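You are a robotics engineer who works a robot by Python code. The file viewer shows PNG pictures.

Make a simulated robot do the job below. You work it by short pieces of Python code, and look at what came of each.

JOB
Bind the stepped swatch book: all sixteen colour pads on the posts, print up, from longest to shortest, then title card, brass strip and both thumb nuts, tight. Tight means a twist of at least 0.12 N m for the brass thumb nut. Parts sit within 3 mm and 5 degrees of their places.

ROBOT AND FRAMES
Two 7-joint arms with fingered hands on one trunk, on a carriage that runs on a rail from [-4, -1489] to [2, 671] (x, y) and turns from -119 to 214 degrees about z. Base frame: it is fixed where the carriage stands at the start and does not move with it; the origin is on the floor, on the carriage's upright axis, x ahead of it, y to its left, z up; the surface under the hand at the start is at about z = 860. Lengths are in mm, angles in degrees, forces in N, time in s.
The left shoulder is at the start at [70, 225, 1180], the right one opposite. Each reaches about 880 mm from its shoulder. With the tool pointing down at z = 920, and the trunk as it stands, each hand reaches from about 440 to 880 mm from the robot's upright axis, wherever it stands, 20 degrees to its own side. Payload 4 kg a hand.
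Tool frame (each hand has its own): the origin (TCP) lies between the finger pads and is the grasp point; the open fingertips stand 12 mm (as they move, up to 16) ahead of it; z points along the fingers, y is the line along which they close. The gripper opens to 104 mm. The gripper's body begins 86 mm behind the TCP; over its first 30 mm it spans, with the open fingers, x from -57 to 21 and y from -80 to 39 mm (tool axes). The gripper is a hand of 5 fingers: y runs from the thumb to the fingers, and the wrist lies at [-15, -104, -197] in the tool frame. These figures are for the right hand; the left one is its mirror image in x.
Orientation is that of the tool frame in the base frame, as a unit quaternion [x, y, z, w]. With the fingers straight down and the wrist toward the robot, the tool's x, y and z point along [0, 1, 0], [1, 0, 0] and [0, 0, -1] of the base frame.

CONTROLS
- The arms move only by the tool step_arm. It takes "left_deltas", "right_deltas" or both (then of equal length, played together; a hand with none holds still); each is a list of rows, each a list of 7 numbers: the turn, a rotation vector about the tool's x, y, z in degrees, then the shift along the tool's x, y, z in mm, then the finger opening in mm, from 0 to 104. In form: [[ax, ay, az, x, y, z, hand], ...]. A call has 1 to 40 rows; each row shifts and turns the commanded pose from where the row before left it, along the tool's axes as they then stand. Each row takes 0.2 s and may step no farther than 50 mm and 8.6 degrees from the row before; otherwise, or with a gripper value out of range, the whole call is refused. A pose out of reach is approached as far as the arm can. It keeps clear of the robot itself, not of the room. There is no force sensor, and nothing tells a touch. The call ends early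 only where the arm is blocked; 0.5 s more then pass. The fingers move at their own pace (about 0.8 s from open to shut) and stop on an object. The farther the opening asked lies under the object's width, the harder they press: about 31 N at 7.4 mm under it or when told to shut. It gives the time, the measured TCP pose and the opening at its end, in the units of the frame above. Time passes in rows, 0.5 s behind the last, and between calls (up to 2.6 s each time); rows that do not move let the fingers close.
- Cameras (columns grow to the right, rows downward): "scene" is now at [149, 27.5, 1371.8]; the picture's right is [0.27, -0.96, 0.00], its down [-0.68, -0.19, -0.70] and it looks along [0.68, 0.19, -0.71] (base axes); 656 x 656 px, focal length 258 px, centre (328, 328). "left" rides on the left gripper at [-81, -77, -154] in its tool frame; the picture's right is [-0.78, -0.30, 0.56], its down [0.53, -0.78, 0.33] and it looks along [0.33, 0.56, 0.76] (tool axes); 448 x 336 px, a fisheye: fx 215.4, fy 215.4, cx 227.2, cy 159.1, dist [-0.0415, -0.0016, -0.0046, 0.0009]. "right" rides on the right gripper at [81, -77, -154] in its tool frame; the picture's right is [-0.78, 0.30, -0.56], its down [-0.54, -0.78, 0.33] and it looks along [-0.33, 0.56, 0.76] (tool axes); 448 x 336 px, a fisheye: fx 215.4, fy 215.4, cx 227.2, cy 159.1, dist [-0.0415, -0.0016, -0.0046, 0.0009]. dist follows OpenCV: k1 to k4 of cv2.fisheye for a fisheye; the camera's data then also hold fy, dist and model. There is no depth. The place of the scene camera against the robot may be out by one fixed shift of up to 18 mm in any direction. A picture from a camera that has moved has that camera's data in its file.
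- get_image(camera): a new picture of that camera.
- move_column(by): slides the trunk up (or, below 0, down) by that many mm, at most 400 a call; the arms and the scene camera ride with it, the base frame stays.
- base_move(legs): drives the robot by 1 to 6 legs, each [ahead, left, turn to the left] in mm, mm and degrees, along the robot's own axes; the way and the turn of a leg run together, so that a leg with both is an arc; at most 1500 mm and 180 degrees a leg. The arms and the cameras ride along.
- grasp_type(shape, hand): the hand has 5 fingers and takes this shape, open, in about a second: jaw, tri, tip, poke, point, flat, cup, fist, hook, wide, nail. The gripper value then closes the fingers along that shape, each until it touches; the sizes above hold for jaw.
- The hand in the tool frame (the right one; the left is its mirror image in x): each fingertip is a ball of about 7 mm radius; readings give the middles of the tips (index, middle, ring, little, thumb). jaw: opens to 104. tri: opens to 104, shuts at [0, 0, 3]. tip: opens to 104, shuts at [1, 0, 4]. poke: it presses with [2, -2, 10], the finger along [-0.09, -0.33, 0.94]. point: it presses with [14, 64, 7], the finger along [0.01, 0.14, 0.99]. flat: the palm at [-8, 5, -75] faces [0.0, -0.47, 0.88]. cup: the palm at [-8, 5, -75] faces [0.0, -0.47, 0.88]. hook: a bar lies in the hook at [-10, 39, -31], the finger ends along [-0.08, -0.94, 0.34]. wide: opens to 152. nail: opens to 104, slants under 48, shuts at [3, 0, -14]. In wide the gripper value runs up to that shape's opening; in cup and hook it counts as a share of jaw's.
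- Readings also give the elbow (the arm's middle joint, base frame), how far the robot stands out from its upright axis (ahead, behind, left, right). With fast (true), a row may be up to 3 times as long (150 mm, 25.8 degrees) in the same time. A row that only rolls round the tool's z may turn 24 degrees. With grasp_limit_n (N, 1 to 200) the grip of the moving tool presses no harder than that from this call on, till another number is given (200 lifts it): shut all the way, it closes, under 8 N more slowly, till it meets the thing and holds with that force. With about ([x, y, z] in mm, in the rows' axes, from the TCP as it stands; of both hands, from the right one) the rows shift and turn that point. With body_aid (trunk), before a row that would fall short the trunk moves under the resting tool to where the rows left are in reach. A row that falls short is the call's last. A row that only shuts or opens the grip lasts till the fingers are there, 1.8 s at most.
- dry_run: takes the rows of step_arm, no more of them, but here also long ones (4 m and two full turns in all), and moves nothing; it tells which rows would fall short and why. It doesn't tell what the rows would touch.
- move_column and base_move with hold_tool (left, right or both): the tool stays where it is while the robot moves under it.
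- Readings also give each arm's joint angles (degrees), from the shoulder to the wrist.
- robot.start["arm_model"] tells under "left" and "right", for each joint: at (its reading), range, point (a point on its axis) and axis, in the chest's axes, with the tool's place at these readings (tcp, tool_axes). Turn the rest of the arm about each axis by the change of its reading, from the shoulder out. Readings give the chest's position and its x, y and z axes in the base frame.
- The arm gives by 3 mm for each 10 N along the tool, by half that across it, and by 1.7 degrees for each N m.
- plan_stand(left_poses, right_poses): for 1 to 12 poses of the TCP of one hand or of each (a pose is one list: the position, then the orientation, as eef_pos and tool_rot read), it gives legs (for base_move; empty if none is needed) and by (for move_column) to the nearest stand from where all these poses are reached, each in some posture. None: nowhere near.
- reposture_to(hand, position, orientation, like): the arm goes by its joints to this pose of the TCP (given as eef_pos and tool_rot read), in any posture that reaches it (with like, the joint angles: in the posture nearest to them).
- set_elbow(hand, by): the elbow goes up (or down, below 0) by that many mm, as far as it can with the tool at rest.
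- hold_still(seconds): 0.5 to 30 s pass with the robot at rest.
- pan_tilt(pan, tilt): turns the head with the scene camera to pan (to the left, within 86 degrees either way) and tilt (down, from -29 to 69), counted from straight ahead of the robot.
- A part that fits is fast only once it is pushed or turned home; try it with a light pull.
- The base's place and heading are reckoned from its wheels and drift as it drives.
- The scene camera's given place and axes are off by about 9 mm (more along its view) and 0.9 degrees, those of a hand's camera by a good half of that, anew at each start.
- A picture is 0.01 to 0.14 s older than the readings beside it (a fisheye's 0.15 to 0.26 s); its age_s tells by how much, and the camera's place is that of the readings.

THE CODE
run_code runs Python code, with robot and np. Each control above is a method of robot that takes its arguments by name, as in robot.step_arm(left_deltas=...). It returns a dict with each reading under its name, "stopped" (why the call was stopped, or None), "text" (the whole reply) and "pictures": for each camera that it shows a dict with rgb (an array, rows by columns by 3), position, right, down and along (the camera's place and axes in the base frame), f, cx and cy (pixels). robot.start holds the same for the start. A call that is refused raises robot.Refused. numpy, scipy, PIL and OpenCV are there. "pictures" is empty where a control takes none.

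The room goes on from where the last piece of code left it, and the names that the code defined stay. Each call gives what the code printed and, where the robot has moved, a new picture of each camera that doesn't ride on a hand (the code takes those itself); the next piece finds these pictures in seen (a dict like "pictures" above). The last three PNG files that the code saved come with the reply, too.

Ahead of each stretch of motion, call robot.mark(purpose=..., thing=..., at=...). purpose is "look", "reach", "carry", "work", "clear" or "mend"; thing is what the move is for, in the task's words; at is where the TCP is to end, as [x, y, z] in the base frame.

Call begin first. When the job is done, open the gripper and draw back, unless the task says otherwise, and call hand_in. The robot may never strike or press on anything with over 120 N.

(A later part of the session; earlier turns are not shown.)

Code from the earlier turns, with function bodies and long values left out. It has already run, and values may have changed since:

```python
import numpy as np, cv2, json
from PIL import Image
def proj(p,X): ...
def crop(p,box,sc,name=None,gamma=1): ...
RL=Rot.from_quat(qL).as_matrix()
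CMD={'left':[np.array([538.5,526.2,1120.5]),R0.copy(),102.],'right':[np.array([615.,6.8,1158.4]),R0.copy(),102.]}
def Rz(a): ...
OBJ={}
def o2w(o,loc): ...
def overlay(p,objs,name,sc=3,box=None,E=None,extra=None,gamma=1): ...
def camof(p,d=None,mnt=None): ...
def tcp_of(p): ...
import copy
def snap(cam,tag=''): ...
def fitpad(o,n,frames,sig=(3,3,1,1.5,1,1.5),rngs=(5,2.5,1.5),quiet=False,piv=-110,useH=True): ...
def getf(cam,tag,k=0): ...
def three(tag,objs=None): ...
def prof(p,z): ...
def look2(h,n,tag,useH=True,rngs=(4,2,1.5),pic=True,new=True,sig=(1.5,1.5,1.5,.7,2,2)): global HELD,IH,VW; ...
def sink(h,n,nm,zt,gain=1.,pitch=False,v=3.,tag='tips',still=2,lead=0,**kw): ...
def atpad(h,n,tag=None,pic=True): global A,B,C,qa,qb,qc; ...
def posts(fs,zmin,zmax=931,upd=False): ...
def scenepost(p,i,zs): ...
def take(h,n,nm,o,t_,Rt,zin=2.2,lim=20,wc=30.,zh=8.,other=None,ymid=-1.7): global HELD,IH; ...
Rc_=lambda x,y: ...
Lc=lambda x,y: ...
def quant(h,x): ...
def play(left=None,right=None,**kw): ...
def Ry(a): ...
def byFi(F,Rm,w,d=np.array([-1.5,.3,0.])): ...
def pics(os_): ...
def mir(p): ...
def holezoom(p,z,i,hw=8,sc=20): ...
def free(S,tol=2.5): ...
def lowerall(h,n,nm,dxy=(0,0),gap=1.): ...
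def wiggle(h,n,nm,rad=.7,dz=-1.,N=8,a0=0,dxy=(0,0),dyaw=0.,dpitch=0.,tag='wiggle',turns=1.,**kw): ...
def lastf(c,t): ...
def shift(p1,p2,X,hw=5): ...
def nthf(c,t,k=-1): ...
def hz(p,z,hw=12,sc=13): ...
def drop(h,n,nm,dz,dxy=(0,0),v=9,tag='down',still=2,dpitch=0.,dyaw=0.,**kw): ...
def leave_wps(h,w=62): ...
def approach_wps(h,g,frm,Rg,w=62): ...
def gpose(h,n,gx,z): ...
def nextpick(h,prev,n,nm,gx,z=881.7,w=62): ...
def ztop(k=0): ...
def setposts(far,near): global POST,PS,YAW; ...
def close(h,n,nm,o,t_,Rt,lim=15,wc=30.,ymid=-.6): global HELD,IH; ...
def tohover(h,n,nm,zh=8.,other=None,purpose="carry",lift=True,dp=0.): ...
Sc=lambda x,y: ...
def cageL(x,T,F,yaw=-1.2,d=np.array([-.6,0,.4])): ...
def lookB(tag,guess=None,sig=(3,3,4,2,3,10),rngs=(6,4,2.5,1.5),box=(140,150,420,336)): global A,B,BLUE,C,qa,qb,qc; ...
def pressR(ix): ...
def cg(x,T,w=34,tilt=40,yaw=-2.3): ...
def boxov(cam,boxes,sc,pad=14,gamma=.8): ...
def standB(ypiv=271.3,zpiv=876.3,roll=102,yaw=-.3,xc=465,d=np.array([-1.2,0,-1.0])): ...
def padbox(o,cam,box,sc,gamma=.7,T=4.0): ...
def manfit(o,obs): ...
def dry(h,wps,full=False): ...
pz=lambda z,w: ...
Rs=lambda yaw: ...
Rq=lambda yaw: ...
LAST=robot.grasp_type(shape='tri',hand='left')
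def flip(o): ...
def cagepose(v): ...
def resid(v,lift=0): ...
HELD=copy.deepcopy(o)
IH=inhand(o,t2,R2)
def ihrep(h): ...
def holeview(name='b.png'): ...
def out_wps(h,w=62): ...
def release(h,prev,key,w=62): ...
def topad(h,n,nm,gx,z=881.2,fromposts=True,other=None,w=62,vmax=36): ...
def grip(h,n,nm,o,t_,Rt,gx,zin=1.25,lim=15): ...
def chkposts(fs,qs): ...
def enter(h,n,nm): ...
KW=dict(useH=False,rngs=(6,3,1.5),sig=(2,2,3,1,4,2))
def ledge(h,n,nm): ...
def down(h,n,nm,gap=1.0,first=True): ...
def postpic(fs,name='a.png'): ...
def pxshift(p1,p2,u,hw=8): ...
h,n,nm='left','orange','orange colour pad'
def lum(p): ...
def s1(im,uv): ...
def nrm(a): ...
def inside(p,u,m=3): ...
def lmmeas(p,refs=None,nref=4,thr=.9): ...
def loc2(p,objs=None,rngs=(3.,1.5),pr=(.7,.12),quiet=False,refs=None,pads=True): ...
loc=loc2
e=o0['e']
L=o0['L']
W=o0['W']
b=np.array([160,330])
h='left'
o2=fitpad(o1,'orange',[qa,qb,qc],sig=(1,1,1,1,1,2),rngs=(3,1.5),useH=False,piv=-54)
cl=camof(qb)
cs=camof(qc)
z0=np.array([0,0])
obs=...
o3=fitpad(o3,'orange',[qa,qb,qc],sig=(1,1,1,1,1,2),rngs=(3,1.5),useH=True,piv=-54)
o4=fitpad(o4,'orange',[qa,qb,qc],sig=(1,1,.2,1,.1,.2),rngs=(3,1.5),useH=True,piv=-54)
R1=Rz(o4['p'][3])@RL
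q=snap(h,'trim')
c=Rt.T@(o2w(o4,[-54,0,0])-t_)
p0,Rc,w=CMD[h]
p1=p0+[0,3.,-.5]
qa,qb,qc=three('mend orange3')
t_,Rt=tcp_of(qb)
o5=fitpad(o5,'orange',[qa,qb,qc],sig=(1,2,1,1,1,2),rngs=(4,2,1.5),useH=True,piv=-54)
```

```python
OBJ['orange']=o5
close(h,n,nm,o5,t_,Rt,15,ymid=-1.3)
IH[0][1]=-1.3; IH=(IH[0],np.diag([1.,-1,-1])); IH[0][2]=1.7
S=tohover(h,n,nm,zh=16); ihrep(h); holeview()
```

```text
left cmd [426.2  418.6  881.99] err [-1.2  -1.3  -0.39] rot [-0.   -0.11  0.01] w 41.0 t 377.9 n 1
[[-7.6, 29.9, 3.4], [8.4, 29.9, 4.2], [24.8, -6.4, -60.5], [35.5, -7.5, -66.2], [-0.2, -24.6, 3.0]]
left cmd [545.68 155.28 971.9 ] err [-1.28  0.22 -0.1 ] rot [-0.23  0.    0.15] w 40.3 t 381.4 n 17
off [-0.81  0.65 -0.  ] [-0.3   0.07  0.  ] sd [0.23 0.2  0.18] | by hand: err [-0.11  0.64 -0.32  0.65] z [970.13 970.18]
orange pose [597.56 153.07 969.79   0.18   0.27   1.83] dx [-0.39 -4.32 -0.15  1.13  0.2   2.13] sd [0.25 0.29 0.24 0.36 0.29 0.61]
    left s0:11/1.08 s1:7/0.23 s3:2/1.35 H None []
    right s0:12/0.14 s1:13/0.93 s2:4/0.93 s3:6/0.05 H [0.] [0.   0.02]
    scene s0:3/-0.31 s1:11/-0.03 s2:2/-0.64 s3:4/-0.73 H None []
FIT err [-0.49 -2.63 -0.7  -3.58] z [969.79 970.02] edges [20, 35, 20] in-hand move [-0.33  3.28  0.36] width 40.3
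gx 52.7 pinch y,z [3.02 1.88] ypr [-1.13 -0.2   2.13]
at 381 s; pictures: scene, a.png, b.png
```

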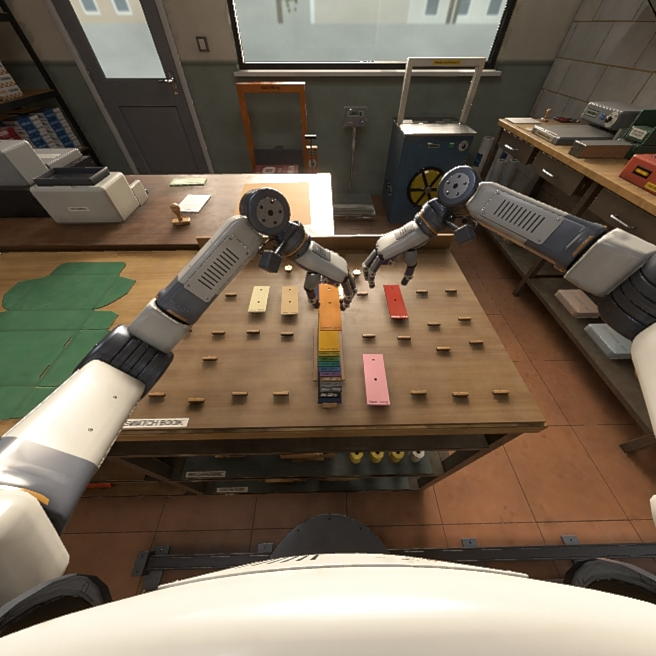

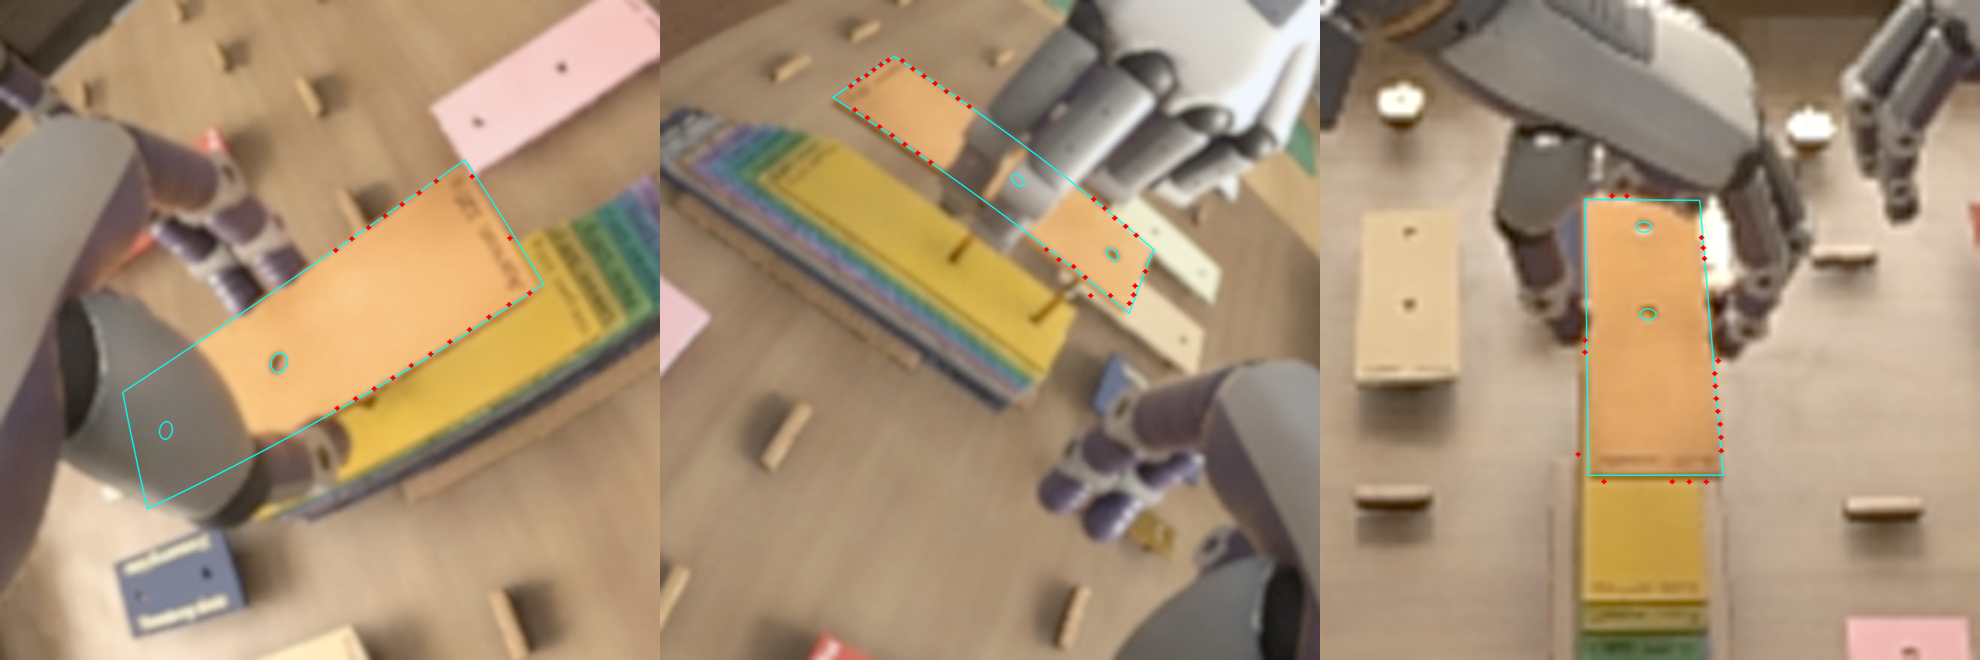

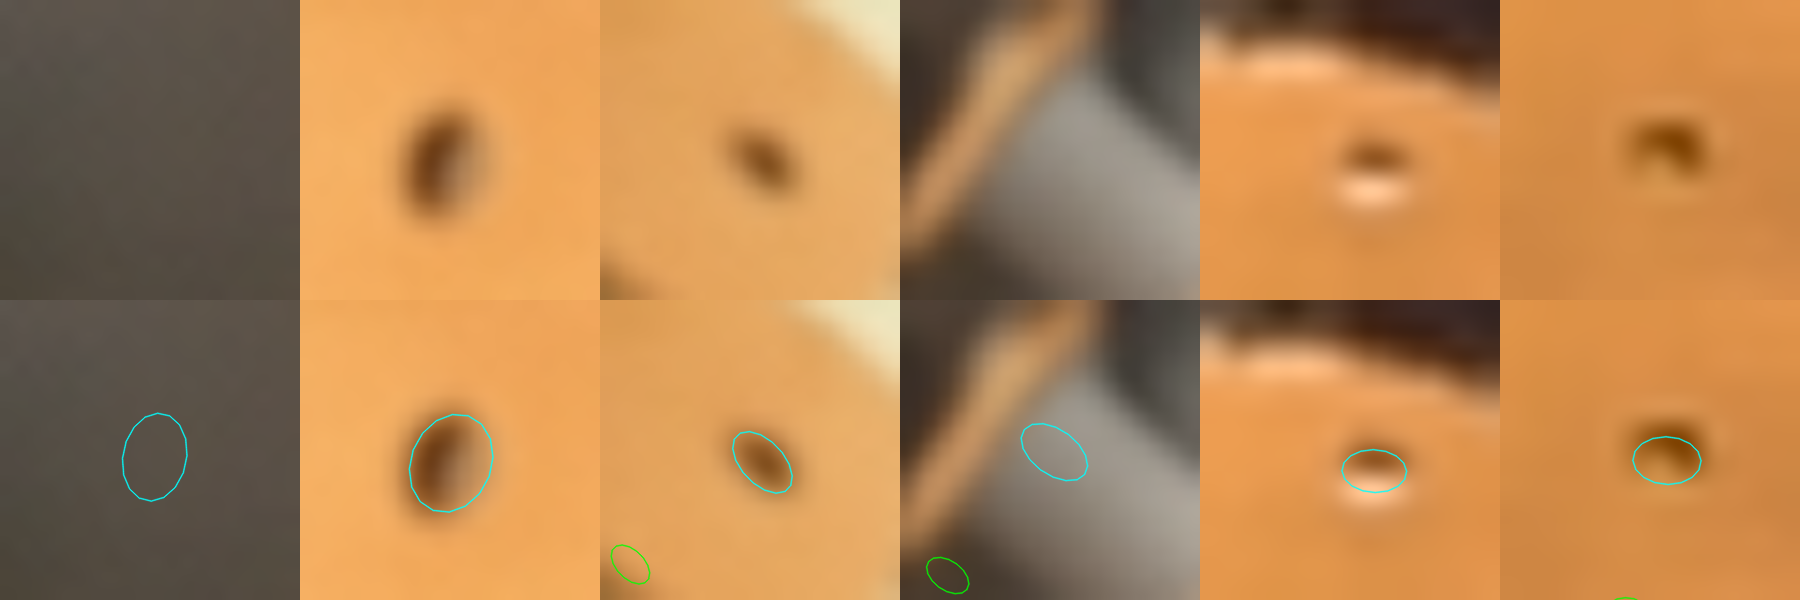

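```python
S=look2(h,n,'hover',new=False,rngs=(2.5,1.5),sig=(2,2,2,1.5,3,3)); ihrep(h)
S=sink(h,n,nm,956.8,pitch=True,v=5); ihrep(h); holeview()
```

```text
off [-0.79  0.66 -0.01] [-0.3   0.08  0.  ] sd [0.23 0.2  0.18] | by hand: err [-0.47 -2.62 -0.69 -3.57] z [969.78 970.01]
orange pose [597.75 153.23 969.6    0.31   0.4    1.97] dx [ 0.18  0.04 -0.06  0.13  0.13  0.14] sd [0.17 0.17 0.19 0.26 0.23 0.6 ]
    left s0:11/0.99 s1:7/0.23 s3:3/1.35 H [1.] [ 0.09 -0.05]
    right s0:12/0.16 s1:14/1.01 s2:3/0.90 s3:6/-0.06 H [0.] [0.12 0.05]
    scene s0:3/-0.33 s1:10/-0.00 s2:1/-0.65 s3:4/-0.85 H None []
FIT err [-0.3  -2.47 -0.51 -3.52] z [969.6  969.94] edges [21, 35, 18] in-hand move [ 0.17 -0.16  0.17] width 40.3
gx 52.9 pinch y,z [2.98 1.93] ypr [-1.26 -0.32  2.27]
corr [  0.46   3.63 -13.17] [-0.   -0.4  -1.26]
left cmd [546.14 158.91 958.73] err [-0.24  0.99 -1.83] rot [-0.46 -0.16  0.03] w 40.0 t 382.5 n 5
off [-0.5   0.9  -0.18] [-0.37 -0.18 -0.08] sd [0.22 0.2  0.2 ] | by hand: err [0.4  0.16 0.2  0.23] z [956.88 956.65]
orange pose [598.96 154.26 956.33  -2.68   0.42   2.18] dx [ 0.56 -0.09  0.09 -1.64  0.69  0.28] sd [0.18 0.15 0.19 0.22 0.23 0.56]
    left s0:11/0.51 s1:8/0.24 H [1.] [0.08 0.15]
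    right s0:13/0.06 s1:15/0.82 s2:2/0.69 s3:6/0.18 H [0.] [ 0.26 -0.05]
    scene s0:16/-0.05 s1:9/0.19 s3:7/0.79 H None []
FIT err [ 0.91 -1.44  0.75  0.01] z [956.33 956.69] edges [19, 36, 32] in-hand move [0.57 1.58 0.56] width 40.0
gx 53.5 pinch y,z [3.04 1.84] ypr [ 0.38 -1.02  2.53]
at 383 s; pictures: scene, a.png, b.png
```

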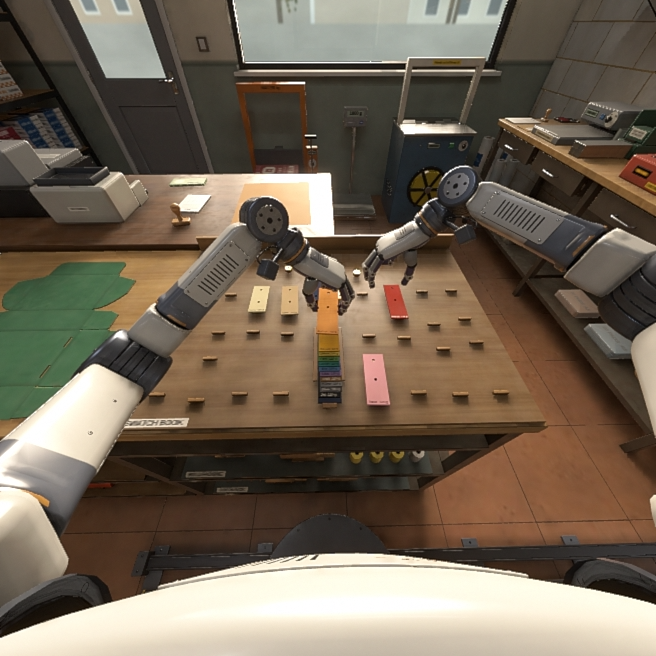

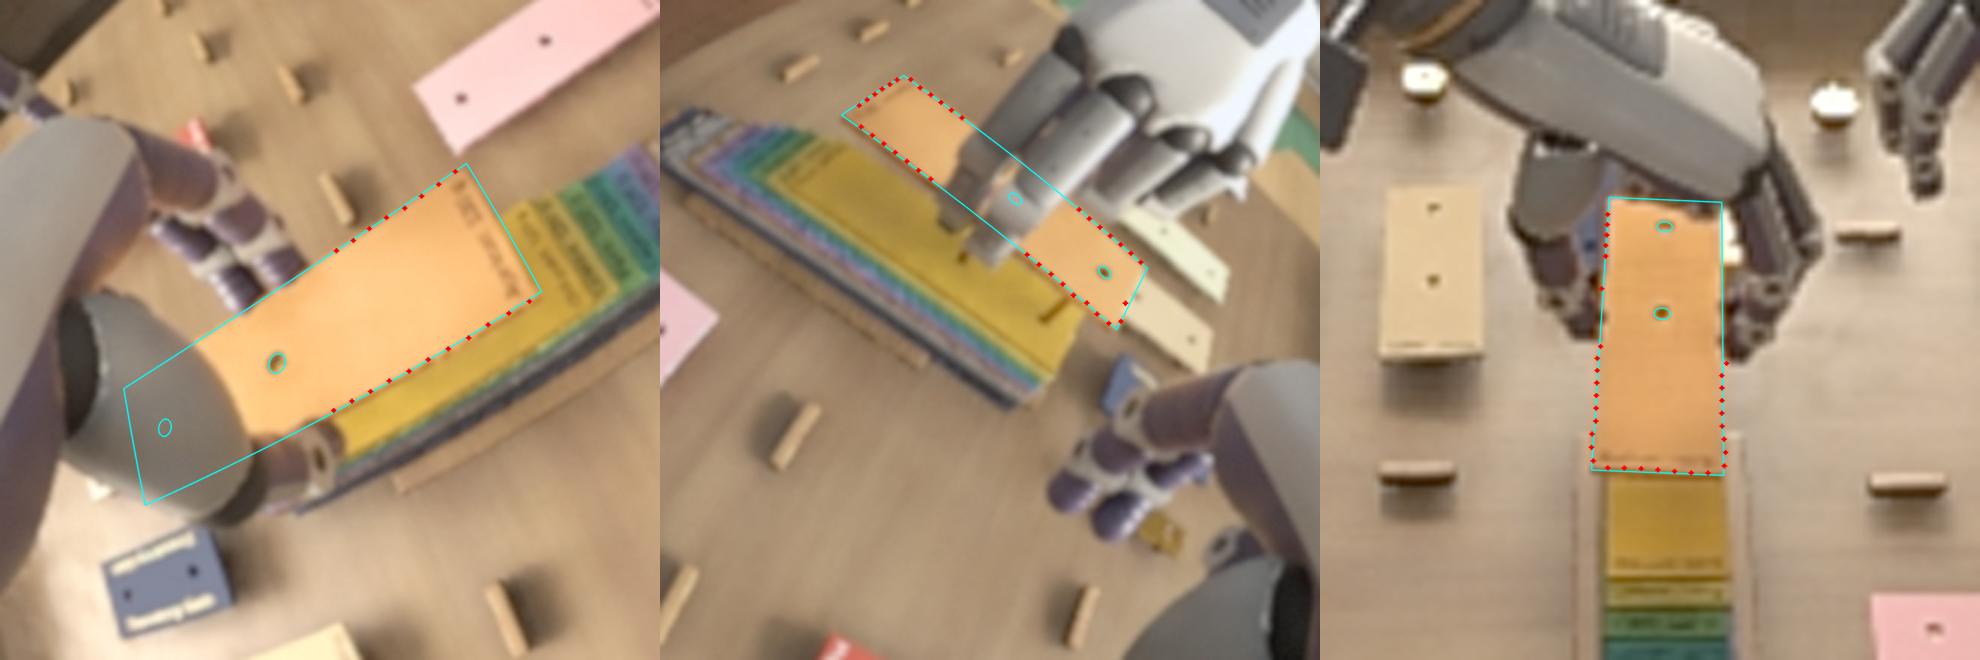

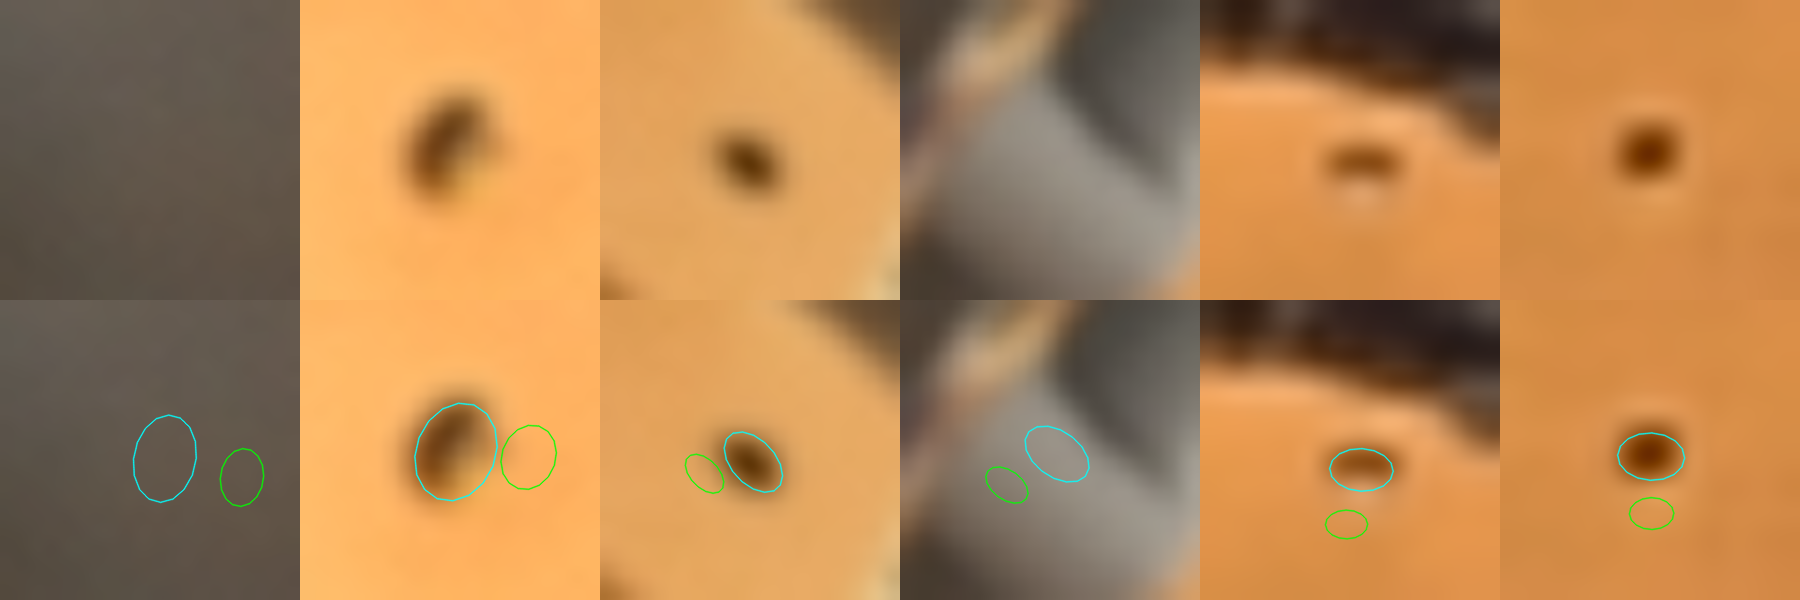

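```python
f0=getf('left','hover',-1); f1=VW[0]; q=camof(f1)
for X in [o2w(HELD,[HELD['e']-HELD['L']+6,s,0]) for s in(-10,10)]+[o2w(HELD,[-48.3,0,0])]:
    u=proj(q,X); print(u,pxshift(f0,f1,u,4), 'px per mm up',proj(q,X+[0,0,1])-u,'y',proj(q,X+[0,1,0])-u,'x',proj(q,X+[1,0,0])-u)
box=(180,110,330,250)
Image.fromarray(np.hstack([crop(f0,box,6),crop(f1,box,6)])).save('a.png'); print(f0['tips'],f1['tips'])
S=look2(h,n,'tips',pic=False,rngs=(2.5,1.5)); ihrep(h)
```

```text
[289.58 146.67] (array([0.59, 1.85]), np.float32(0.035849746)) px per mm up [-0.39 -0.48] y [0.58 0.89] x [-0.98  0.7 ]
[300.26 165.78] (array([-0.43,  2.47]), np.float32(0.014456891)) px per mm up [-0.35 -0.41] y [0.62 1.  ] x [-1.05  0.73]
[225.86 198.63] (array([-0.5 ,  0.08]), np.float32(0.06197238)) px per mm up [-0.64 -0.22] y [0.36 0.95] x [-0.86  0.55]
[[-7.6, 29.9, 3.4], [8.8, 28.9, 3.5], [25.3, -5.3, -64.9], [36.5, -6.4, -70.0], [-0.2, -24.6, 3.0]] [[-7.6, 28.4, 3.6], [8.2, 30.2, 4.2], [25.3, -5.3, -64.9], [36.5, -6.4, -70.0], [1.5, -25.2, 2.5]]
off [-0.48  0.93 -0.23] [-0.38 -0.17 -0.08] sd [0.22 0.2  0.21] | by hand: err [ 0.93 -1.41  0.77  0.04] z [956.27 956.64]
orange pose [598.91 154.08 956.43  -2.87   0.4    2.08] dx [-0.06 -0.03  0.12 -0.19 -0.04 -0.09] sd [0.18 0.15 0.19 0.22 0.24 0.57]
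    left s0:11/0.62 s1:7/0.30 H [1.] [0.05 0.06]
    right s0:13/0.06 s1:15/0.78 s2:2/0.40 s3:5/0.11 H [0.] [ 0.24 -0.05]
    scene s0:16/-0.10 s1:9/0.14 s3:6/0.79 H None []
FIT err [ 0.86 -1.62  0.71 -0.01] z [956.43 956.77] edges [18, 35, 31] in-hand move [-0.05  0.21 -0.16] width 40.0
gx 53.5 pinch y,z [3.08 1.71] ypr [ 0.57 -0.98  2.44]
at 383 s; pictures: a.png
```

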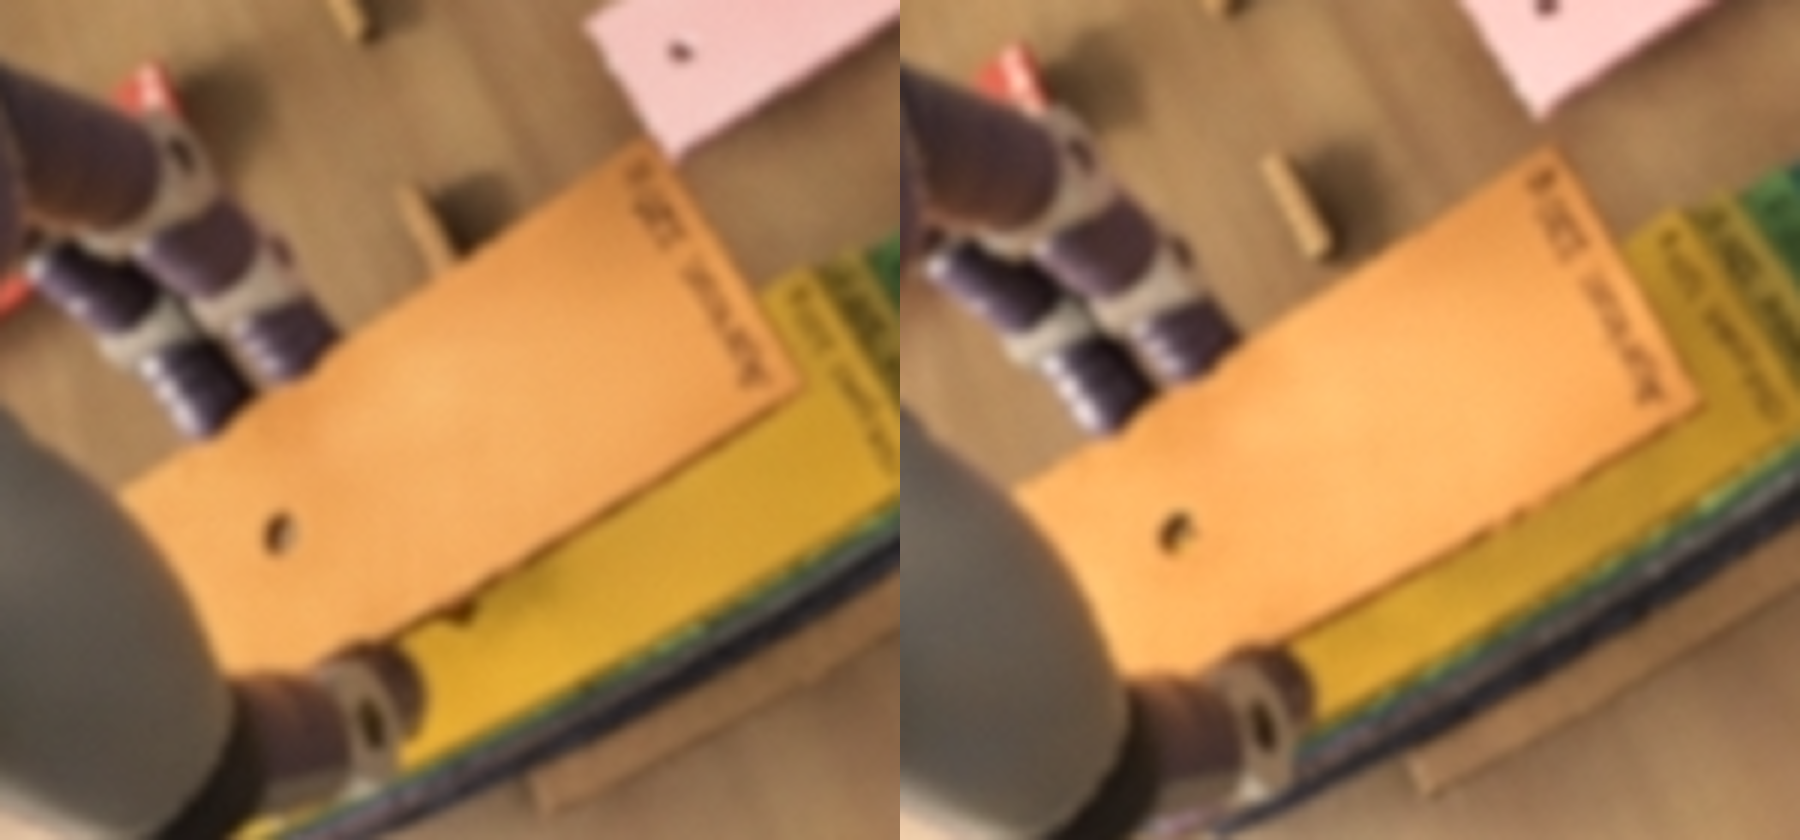

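```python
S=sink(h,n,nm,956.0,pitch=True,v=3,rngs=(3,1.5)); ihrep(h); holeview(); print(VW[0]['tips'])
```

```text
corr [-0.93 -0.16 -0.8 ] [-0.01 -0.4   1.91]
left cmd [545.2  158.75 957.93] err [-0.2   0.35  0.07] rot [-0.23  0.23 -0.05] w 40.3 t 383.4 n 4
off [-0.83  1.28  0.59] [-0.33  0.21 -0.24] sd [0.21 0.19 0.18] | by hand: err [-0.27  0.2  -0.47  0.34] z [956.46 956.79]
orange pose [597.53 156.81 956.53  -0.29   0.19   1.86] dx [-0.26  0.14 -0.12  0.83 -0.21 -0.26] sd [0.18 0.16 0.19 0.24 0.23 0.58]
    left s0:11/0.66 s1:8/0.21 s3:3/1.30 H [1.] [-0.01 -0.07]
    right s0:13/0.16 s1:13/0.78 s2:4/0.63 s3:4/0.04 H [0.] [0.13 0.06]
    scene s0:11/0.26 s1:9/-0.02 s3:7/0.54 H None []
FIT err [-0.52  1.11 -0.73  0.56] z [956.53 956.68] edges [22, 34, 27] in-hand move [-0.26 -0.91 -0.08] width 40.3
gx 53.2 pinch y,z [2.94 1.84] ypr [-0.25 -0.77  2.19]
[[-7.6, 28.4, 3.6], [8.1, 28.6, 4.0], [25.3, -5.3, -64.9], [36.5, -6.4, -70.0], [-0.7, -24.7, 2.6]]
at 383 s; pictures: scene, a.png, b.png
```

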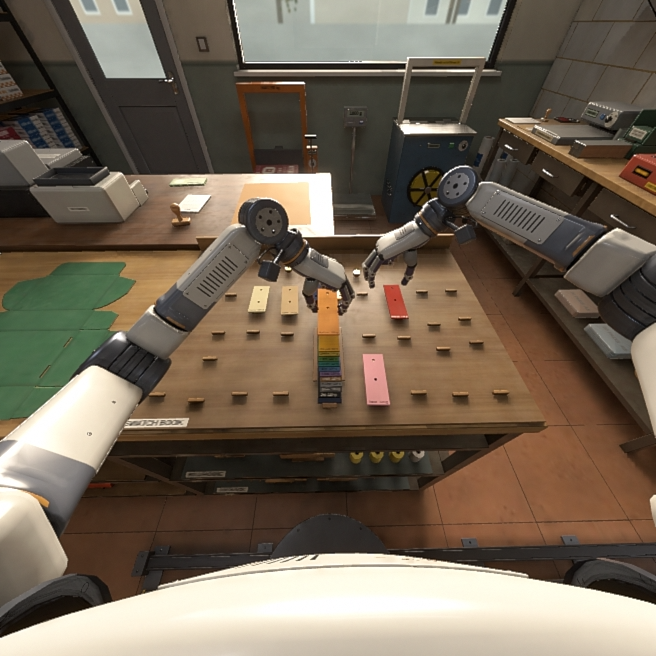

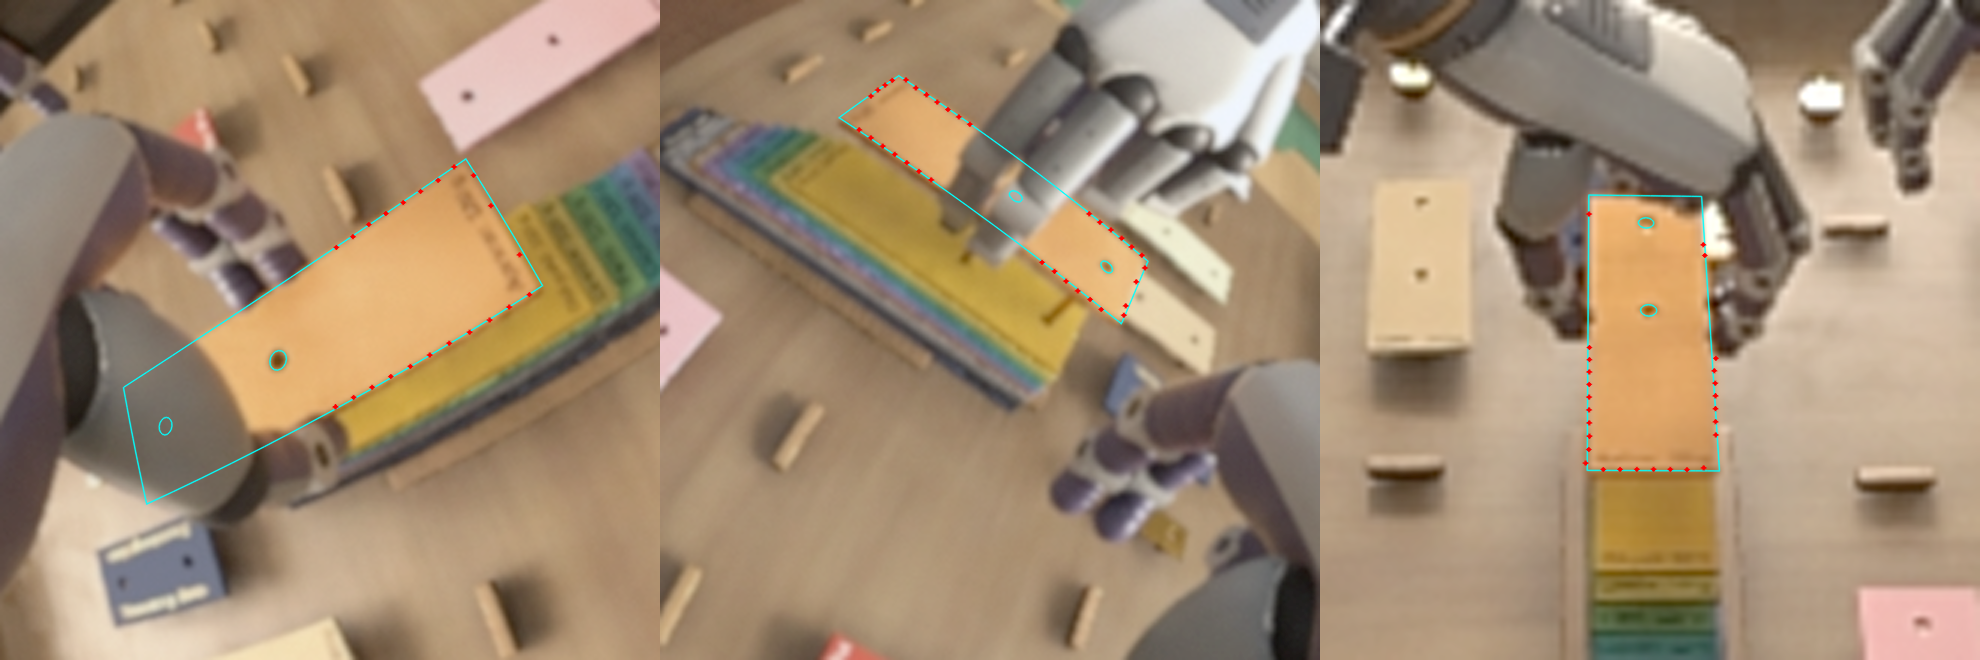

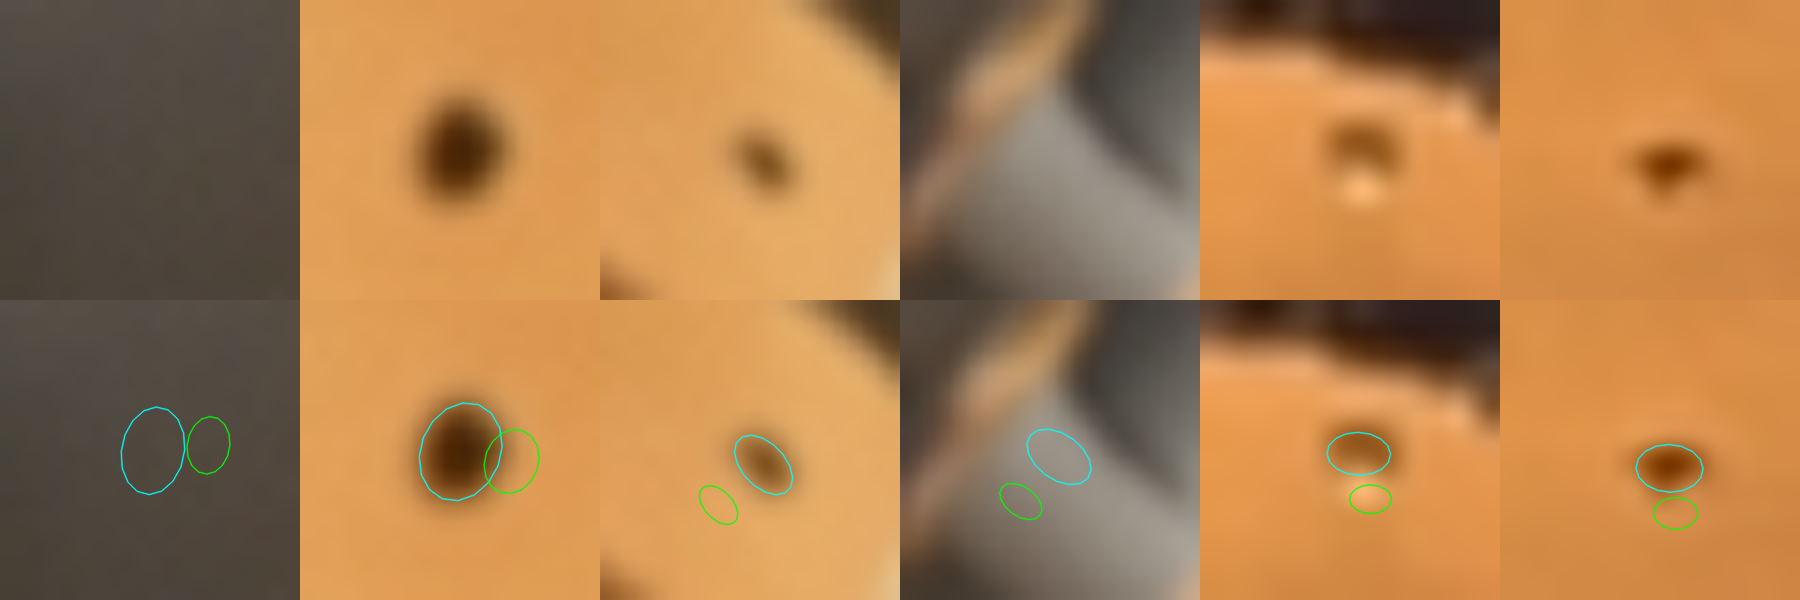

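```python
setposts((597.25,155.9),(549.15,156.6))
S=sink(h,n,nm,951.4,gain=.6,lead=1,v=2.0,useH=False); ihrep(h); holeview()
```

```text
posts [array([597.25, 155.9 ]), array([549.15, 156.6 ])] yaw -0.83
corr [ 0.39 -0.24 -5.21] [ 0.    0.   -0.33]
left cmd [545.59 158.5  952.72] err [-0.59  0.3  -1.02] rot [-0.23  0.23  0.28] w 40.3 t 384.7 n 6
off [-0.71  0.52  0.85] [-0.36  0.14  0.05] sd [0.2  0.19 0.18] | by hand: err [-0.01 -0.13 -0.22 -0.56] z [951.64 951.74]
orange pose [598.47 155.84 951.56  -0.27   0.12   1.66] dx [ 0.43  0.02 -0.07  0.05  0.01 -0.18] sd [0.28 0.25 0.27 0.32 0.32 0.58]
    left s0:11/0.44 s1:7/0.15 s3:6/0.90 H None []
    right s0:13/0.16 s1:14/0.57 s2:3/0.96 s3:6/-0.18 H None []
    scene s0:14/0.02 s1:7/-0.14 s3:7/0.35 H None []
FIT err [ 0.42 -0.06  0.21 -0.53] z [951.56 951.67] edges [24, 36, 28] in-hand move [ 0.42 -0.07  0.08] width 40.3
gx 53.6 pinch y,z [2.92 1.91] ypr [-0.3  -0.78  2.01]
at 385 s; pictures: scene, a.png, b.png
```

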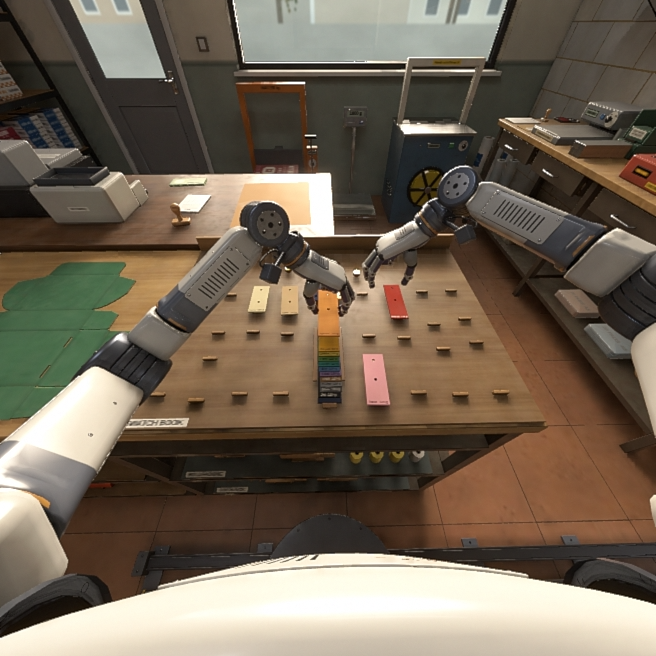

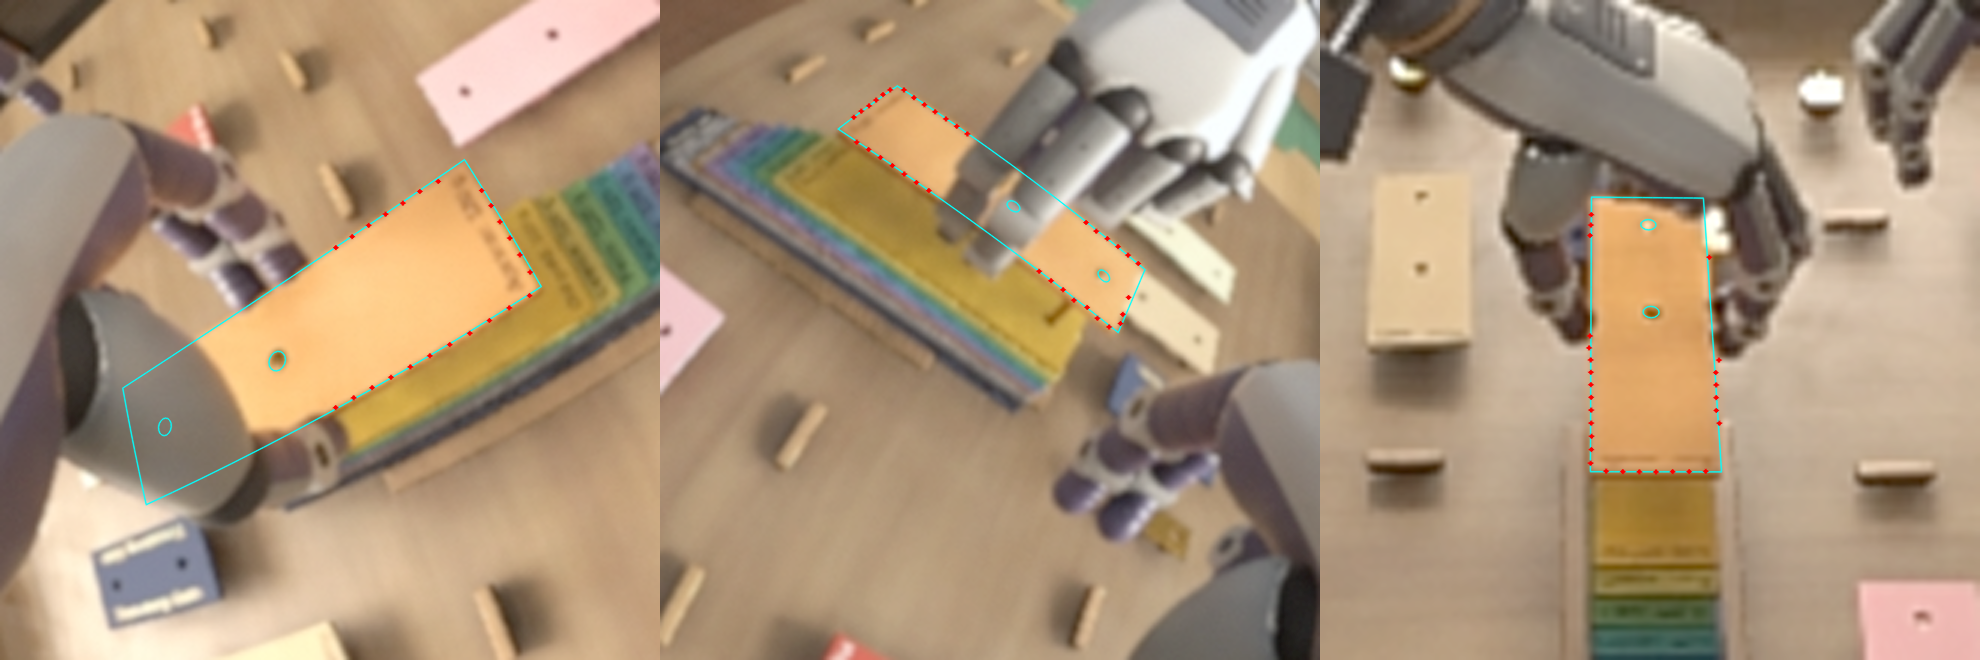

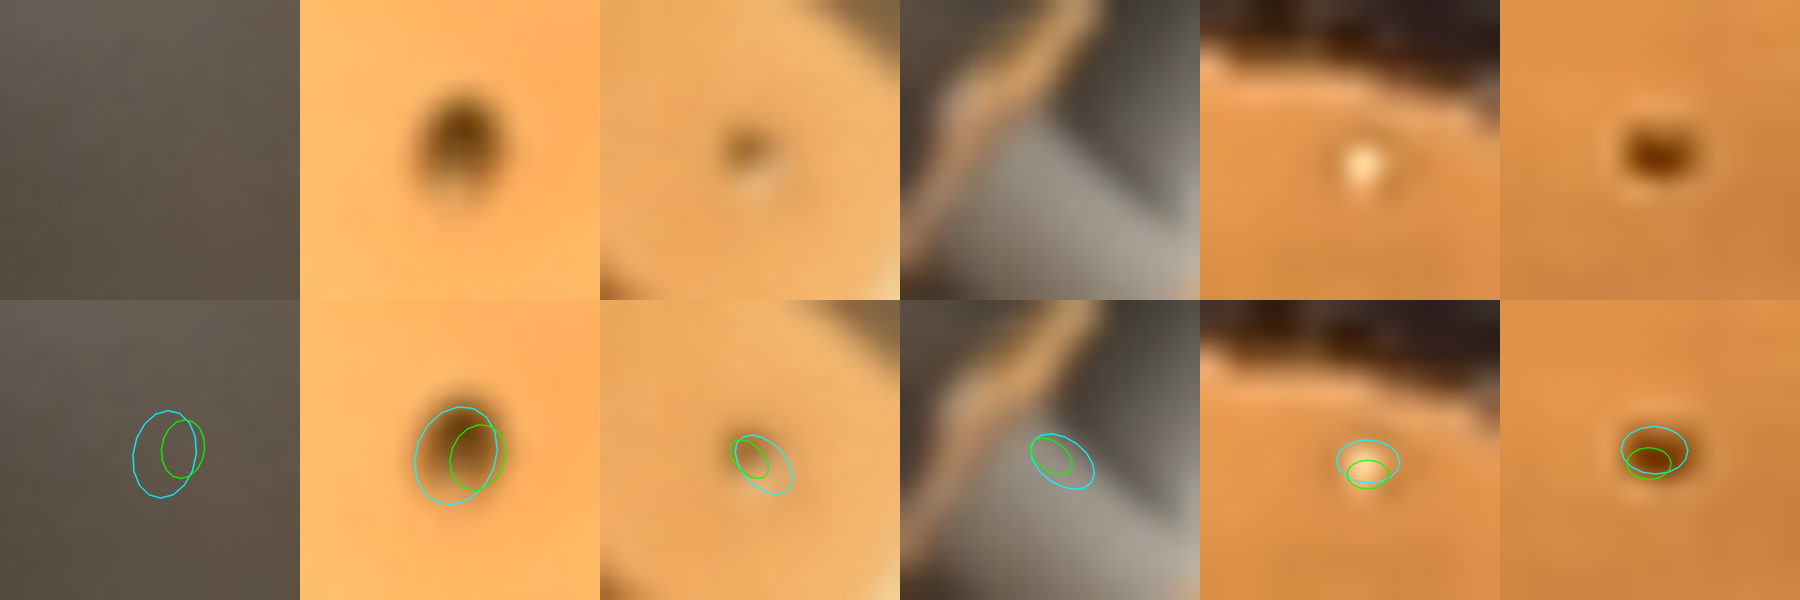

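```python
S=sink(h,n,nm,936.0,gain=.7,v=6,tag='ledge',**KW); ihrep(h); holeview()
```

```text
corr [ -0.2    0.41 -15.62] [ 0.   -0.   -0.39]
left cmd [545.4  158.91 937.1 ] err [-0.5  -1.71  1.1 ] rot [-0.22  0.34  0.21] w 40.3 t 385.8 n 5
off [-0.2  -0.08  1.47] [-0.37  0.24 -0.07] sd [0.18 0.22 0.21] | by hand: err [ 0.7  -0.73  0.49 -0.77] z [936.48 936.66]
orange pose [598.12 156.47 935.98   0.45   0.28   1.43] dx [-0.63  0.15 -0.44  1.23  0.06 -0.2 ] sd [0.26 0.31 0.31 0.37 0.36 0.61]
    left s0:11/0.22 s1:8/0.05 s3:7/0.70 H None []
    right s0:10/0.06 s1:15/0.29 s2:7/0.33 s3:5/-0.11 H None []
    scene s0:15/0.33 s1:6/0.04 s3:6/0.24 H None []
FIT err [ 0.07  0.57 -0.14 -0.51] z [935.98 936.22] edges [26, 37, 27] in-hand move [-0.66 -1.29  0.48] width 40.3
gx 52.9 pinch y,z [2.76 2.35] ypr [-1.54 -0.83  1.82]
at 386 s; pictures: scene, a.png, b.png
```

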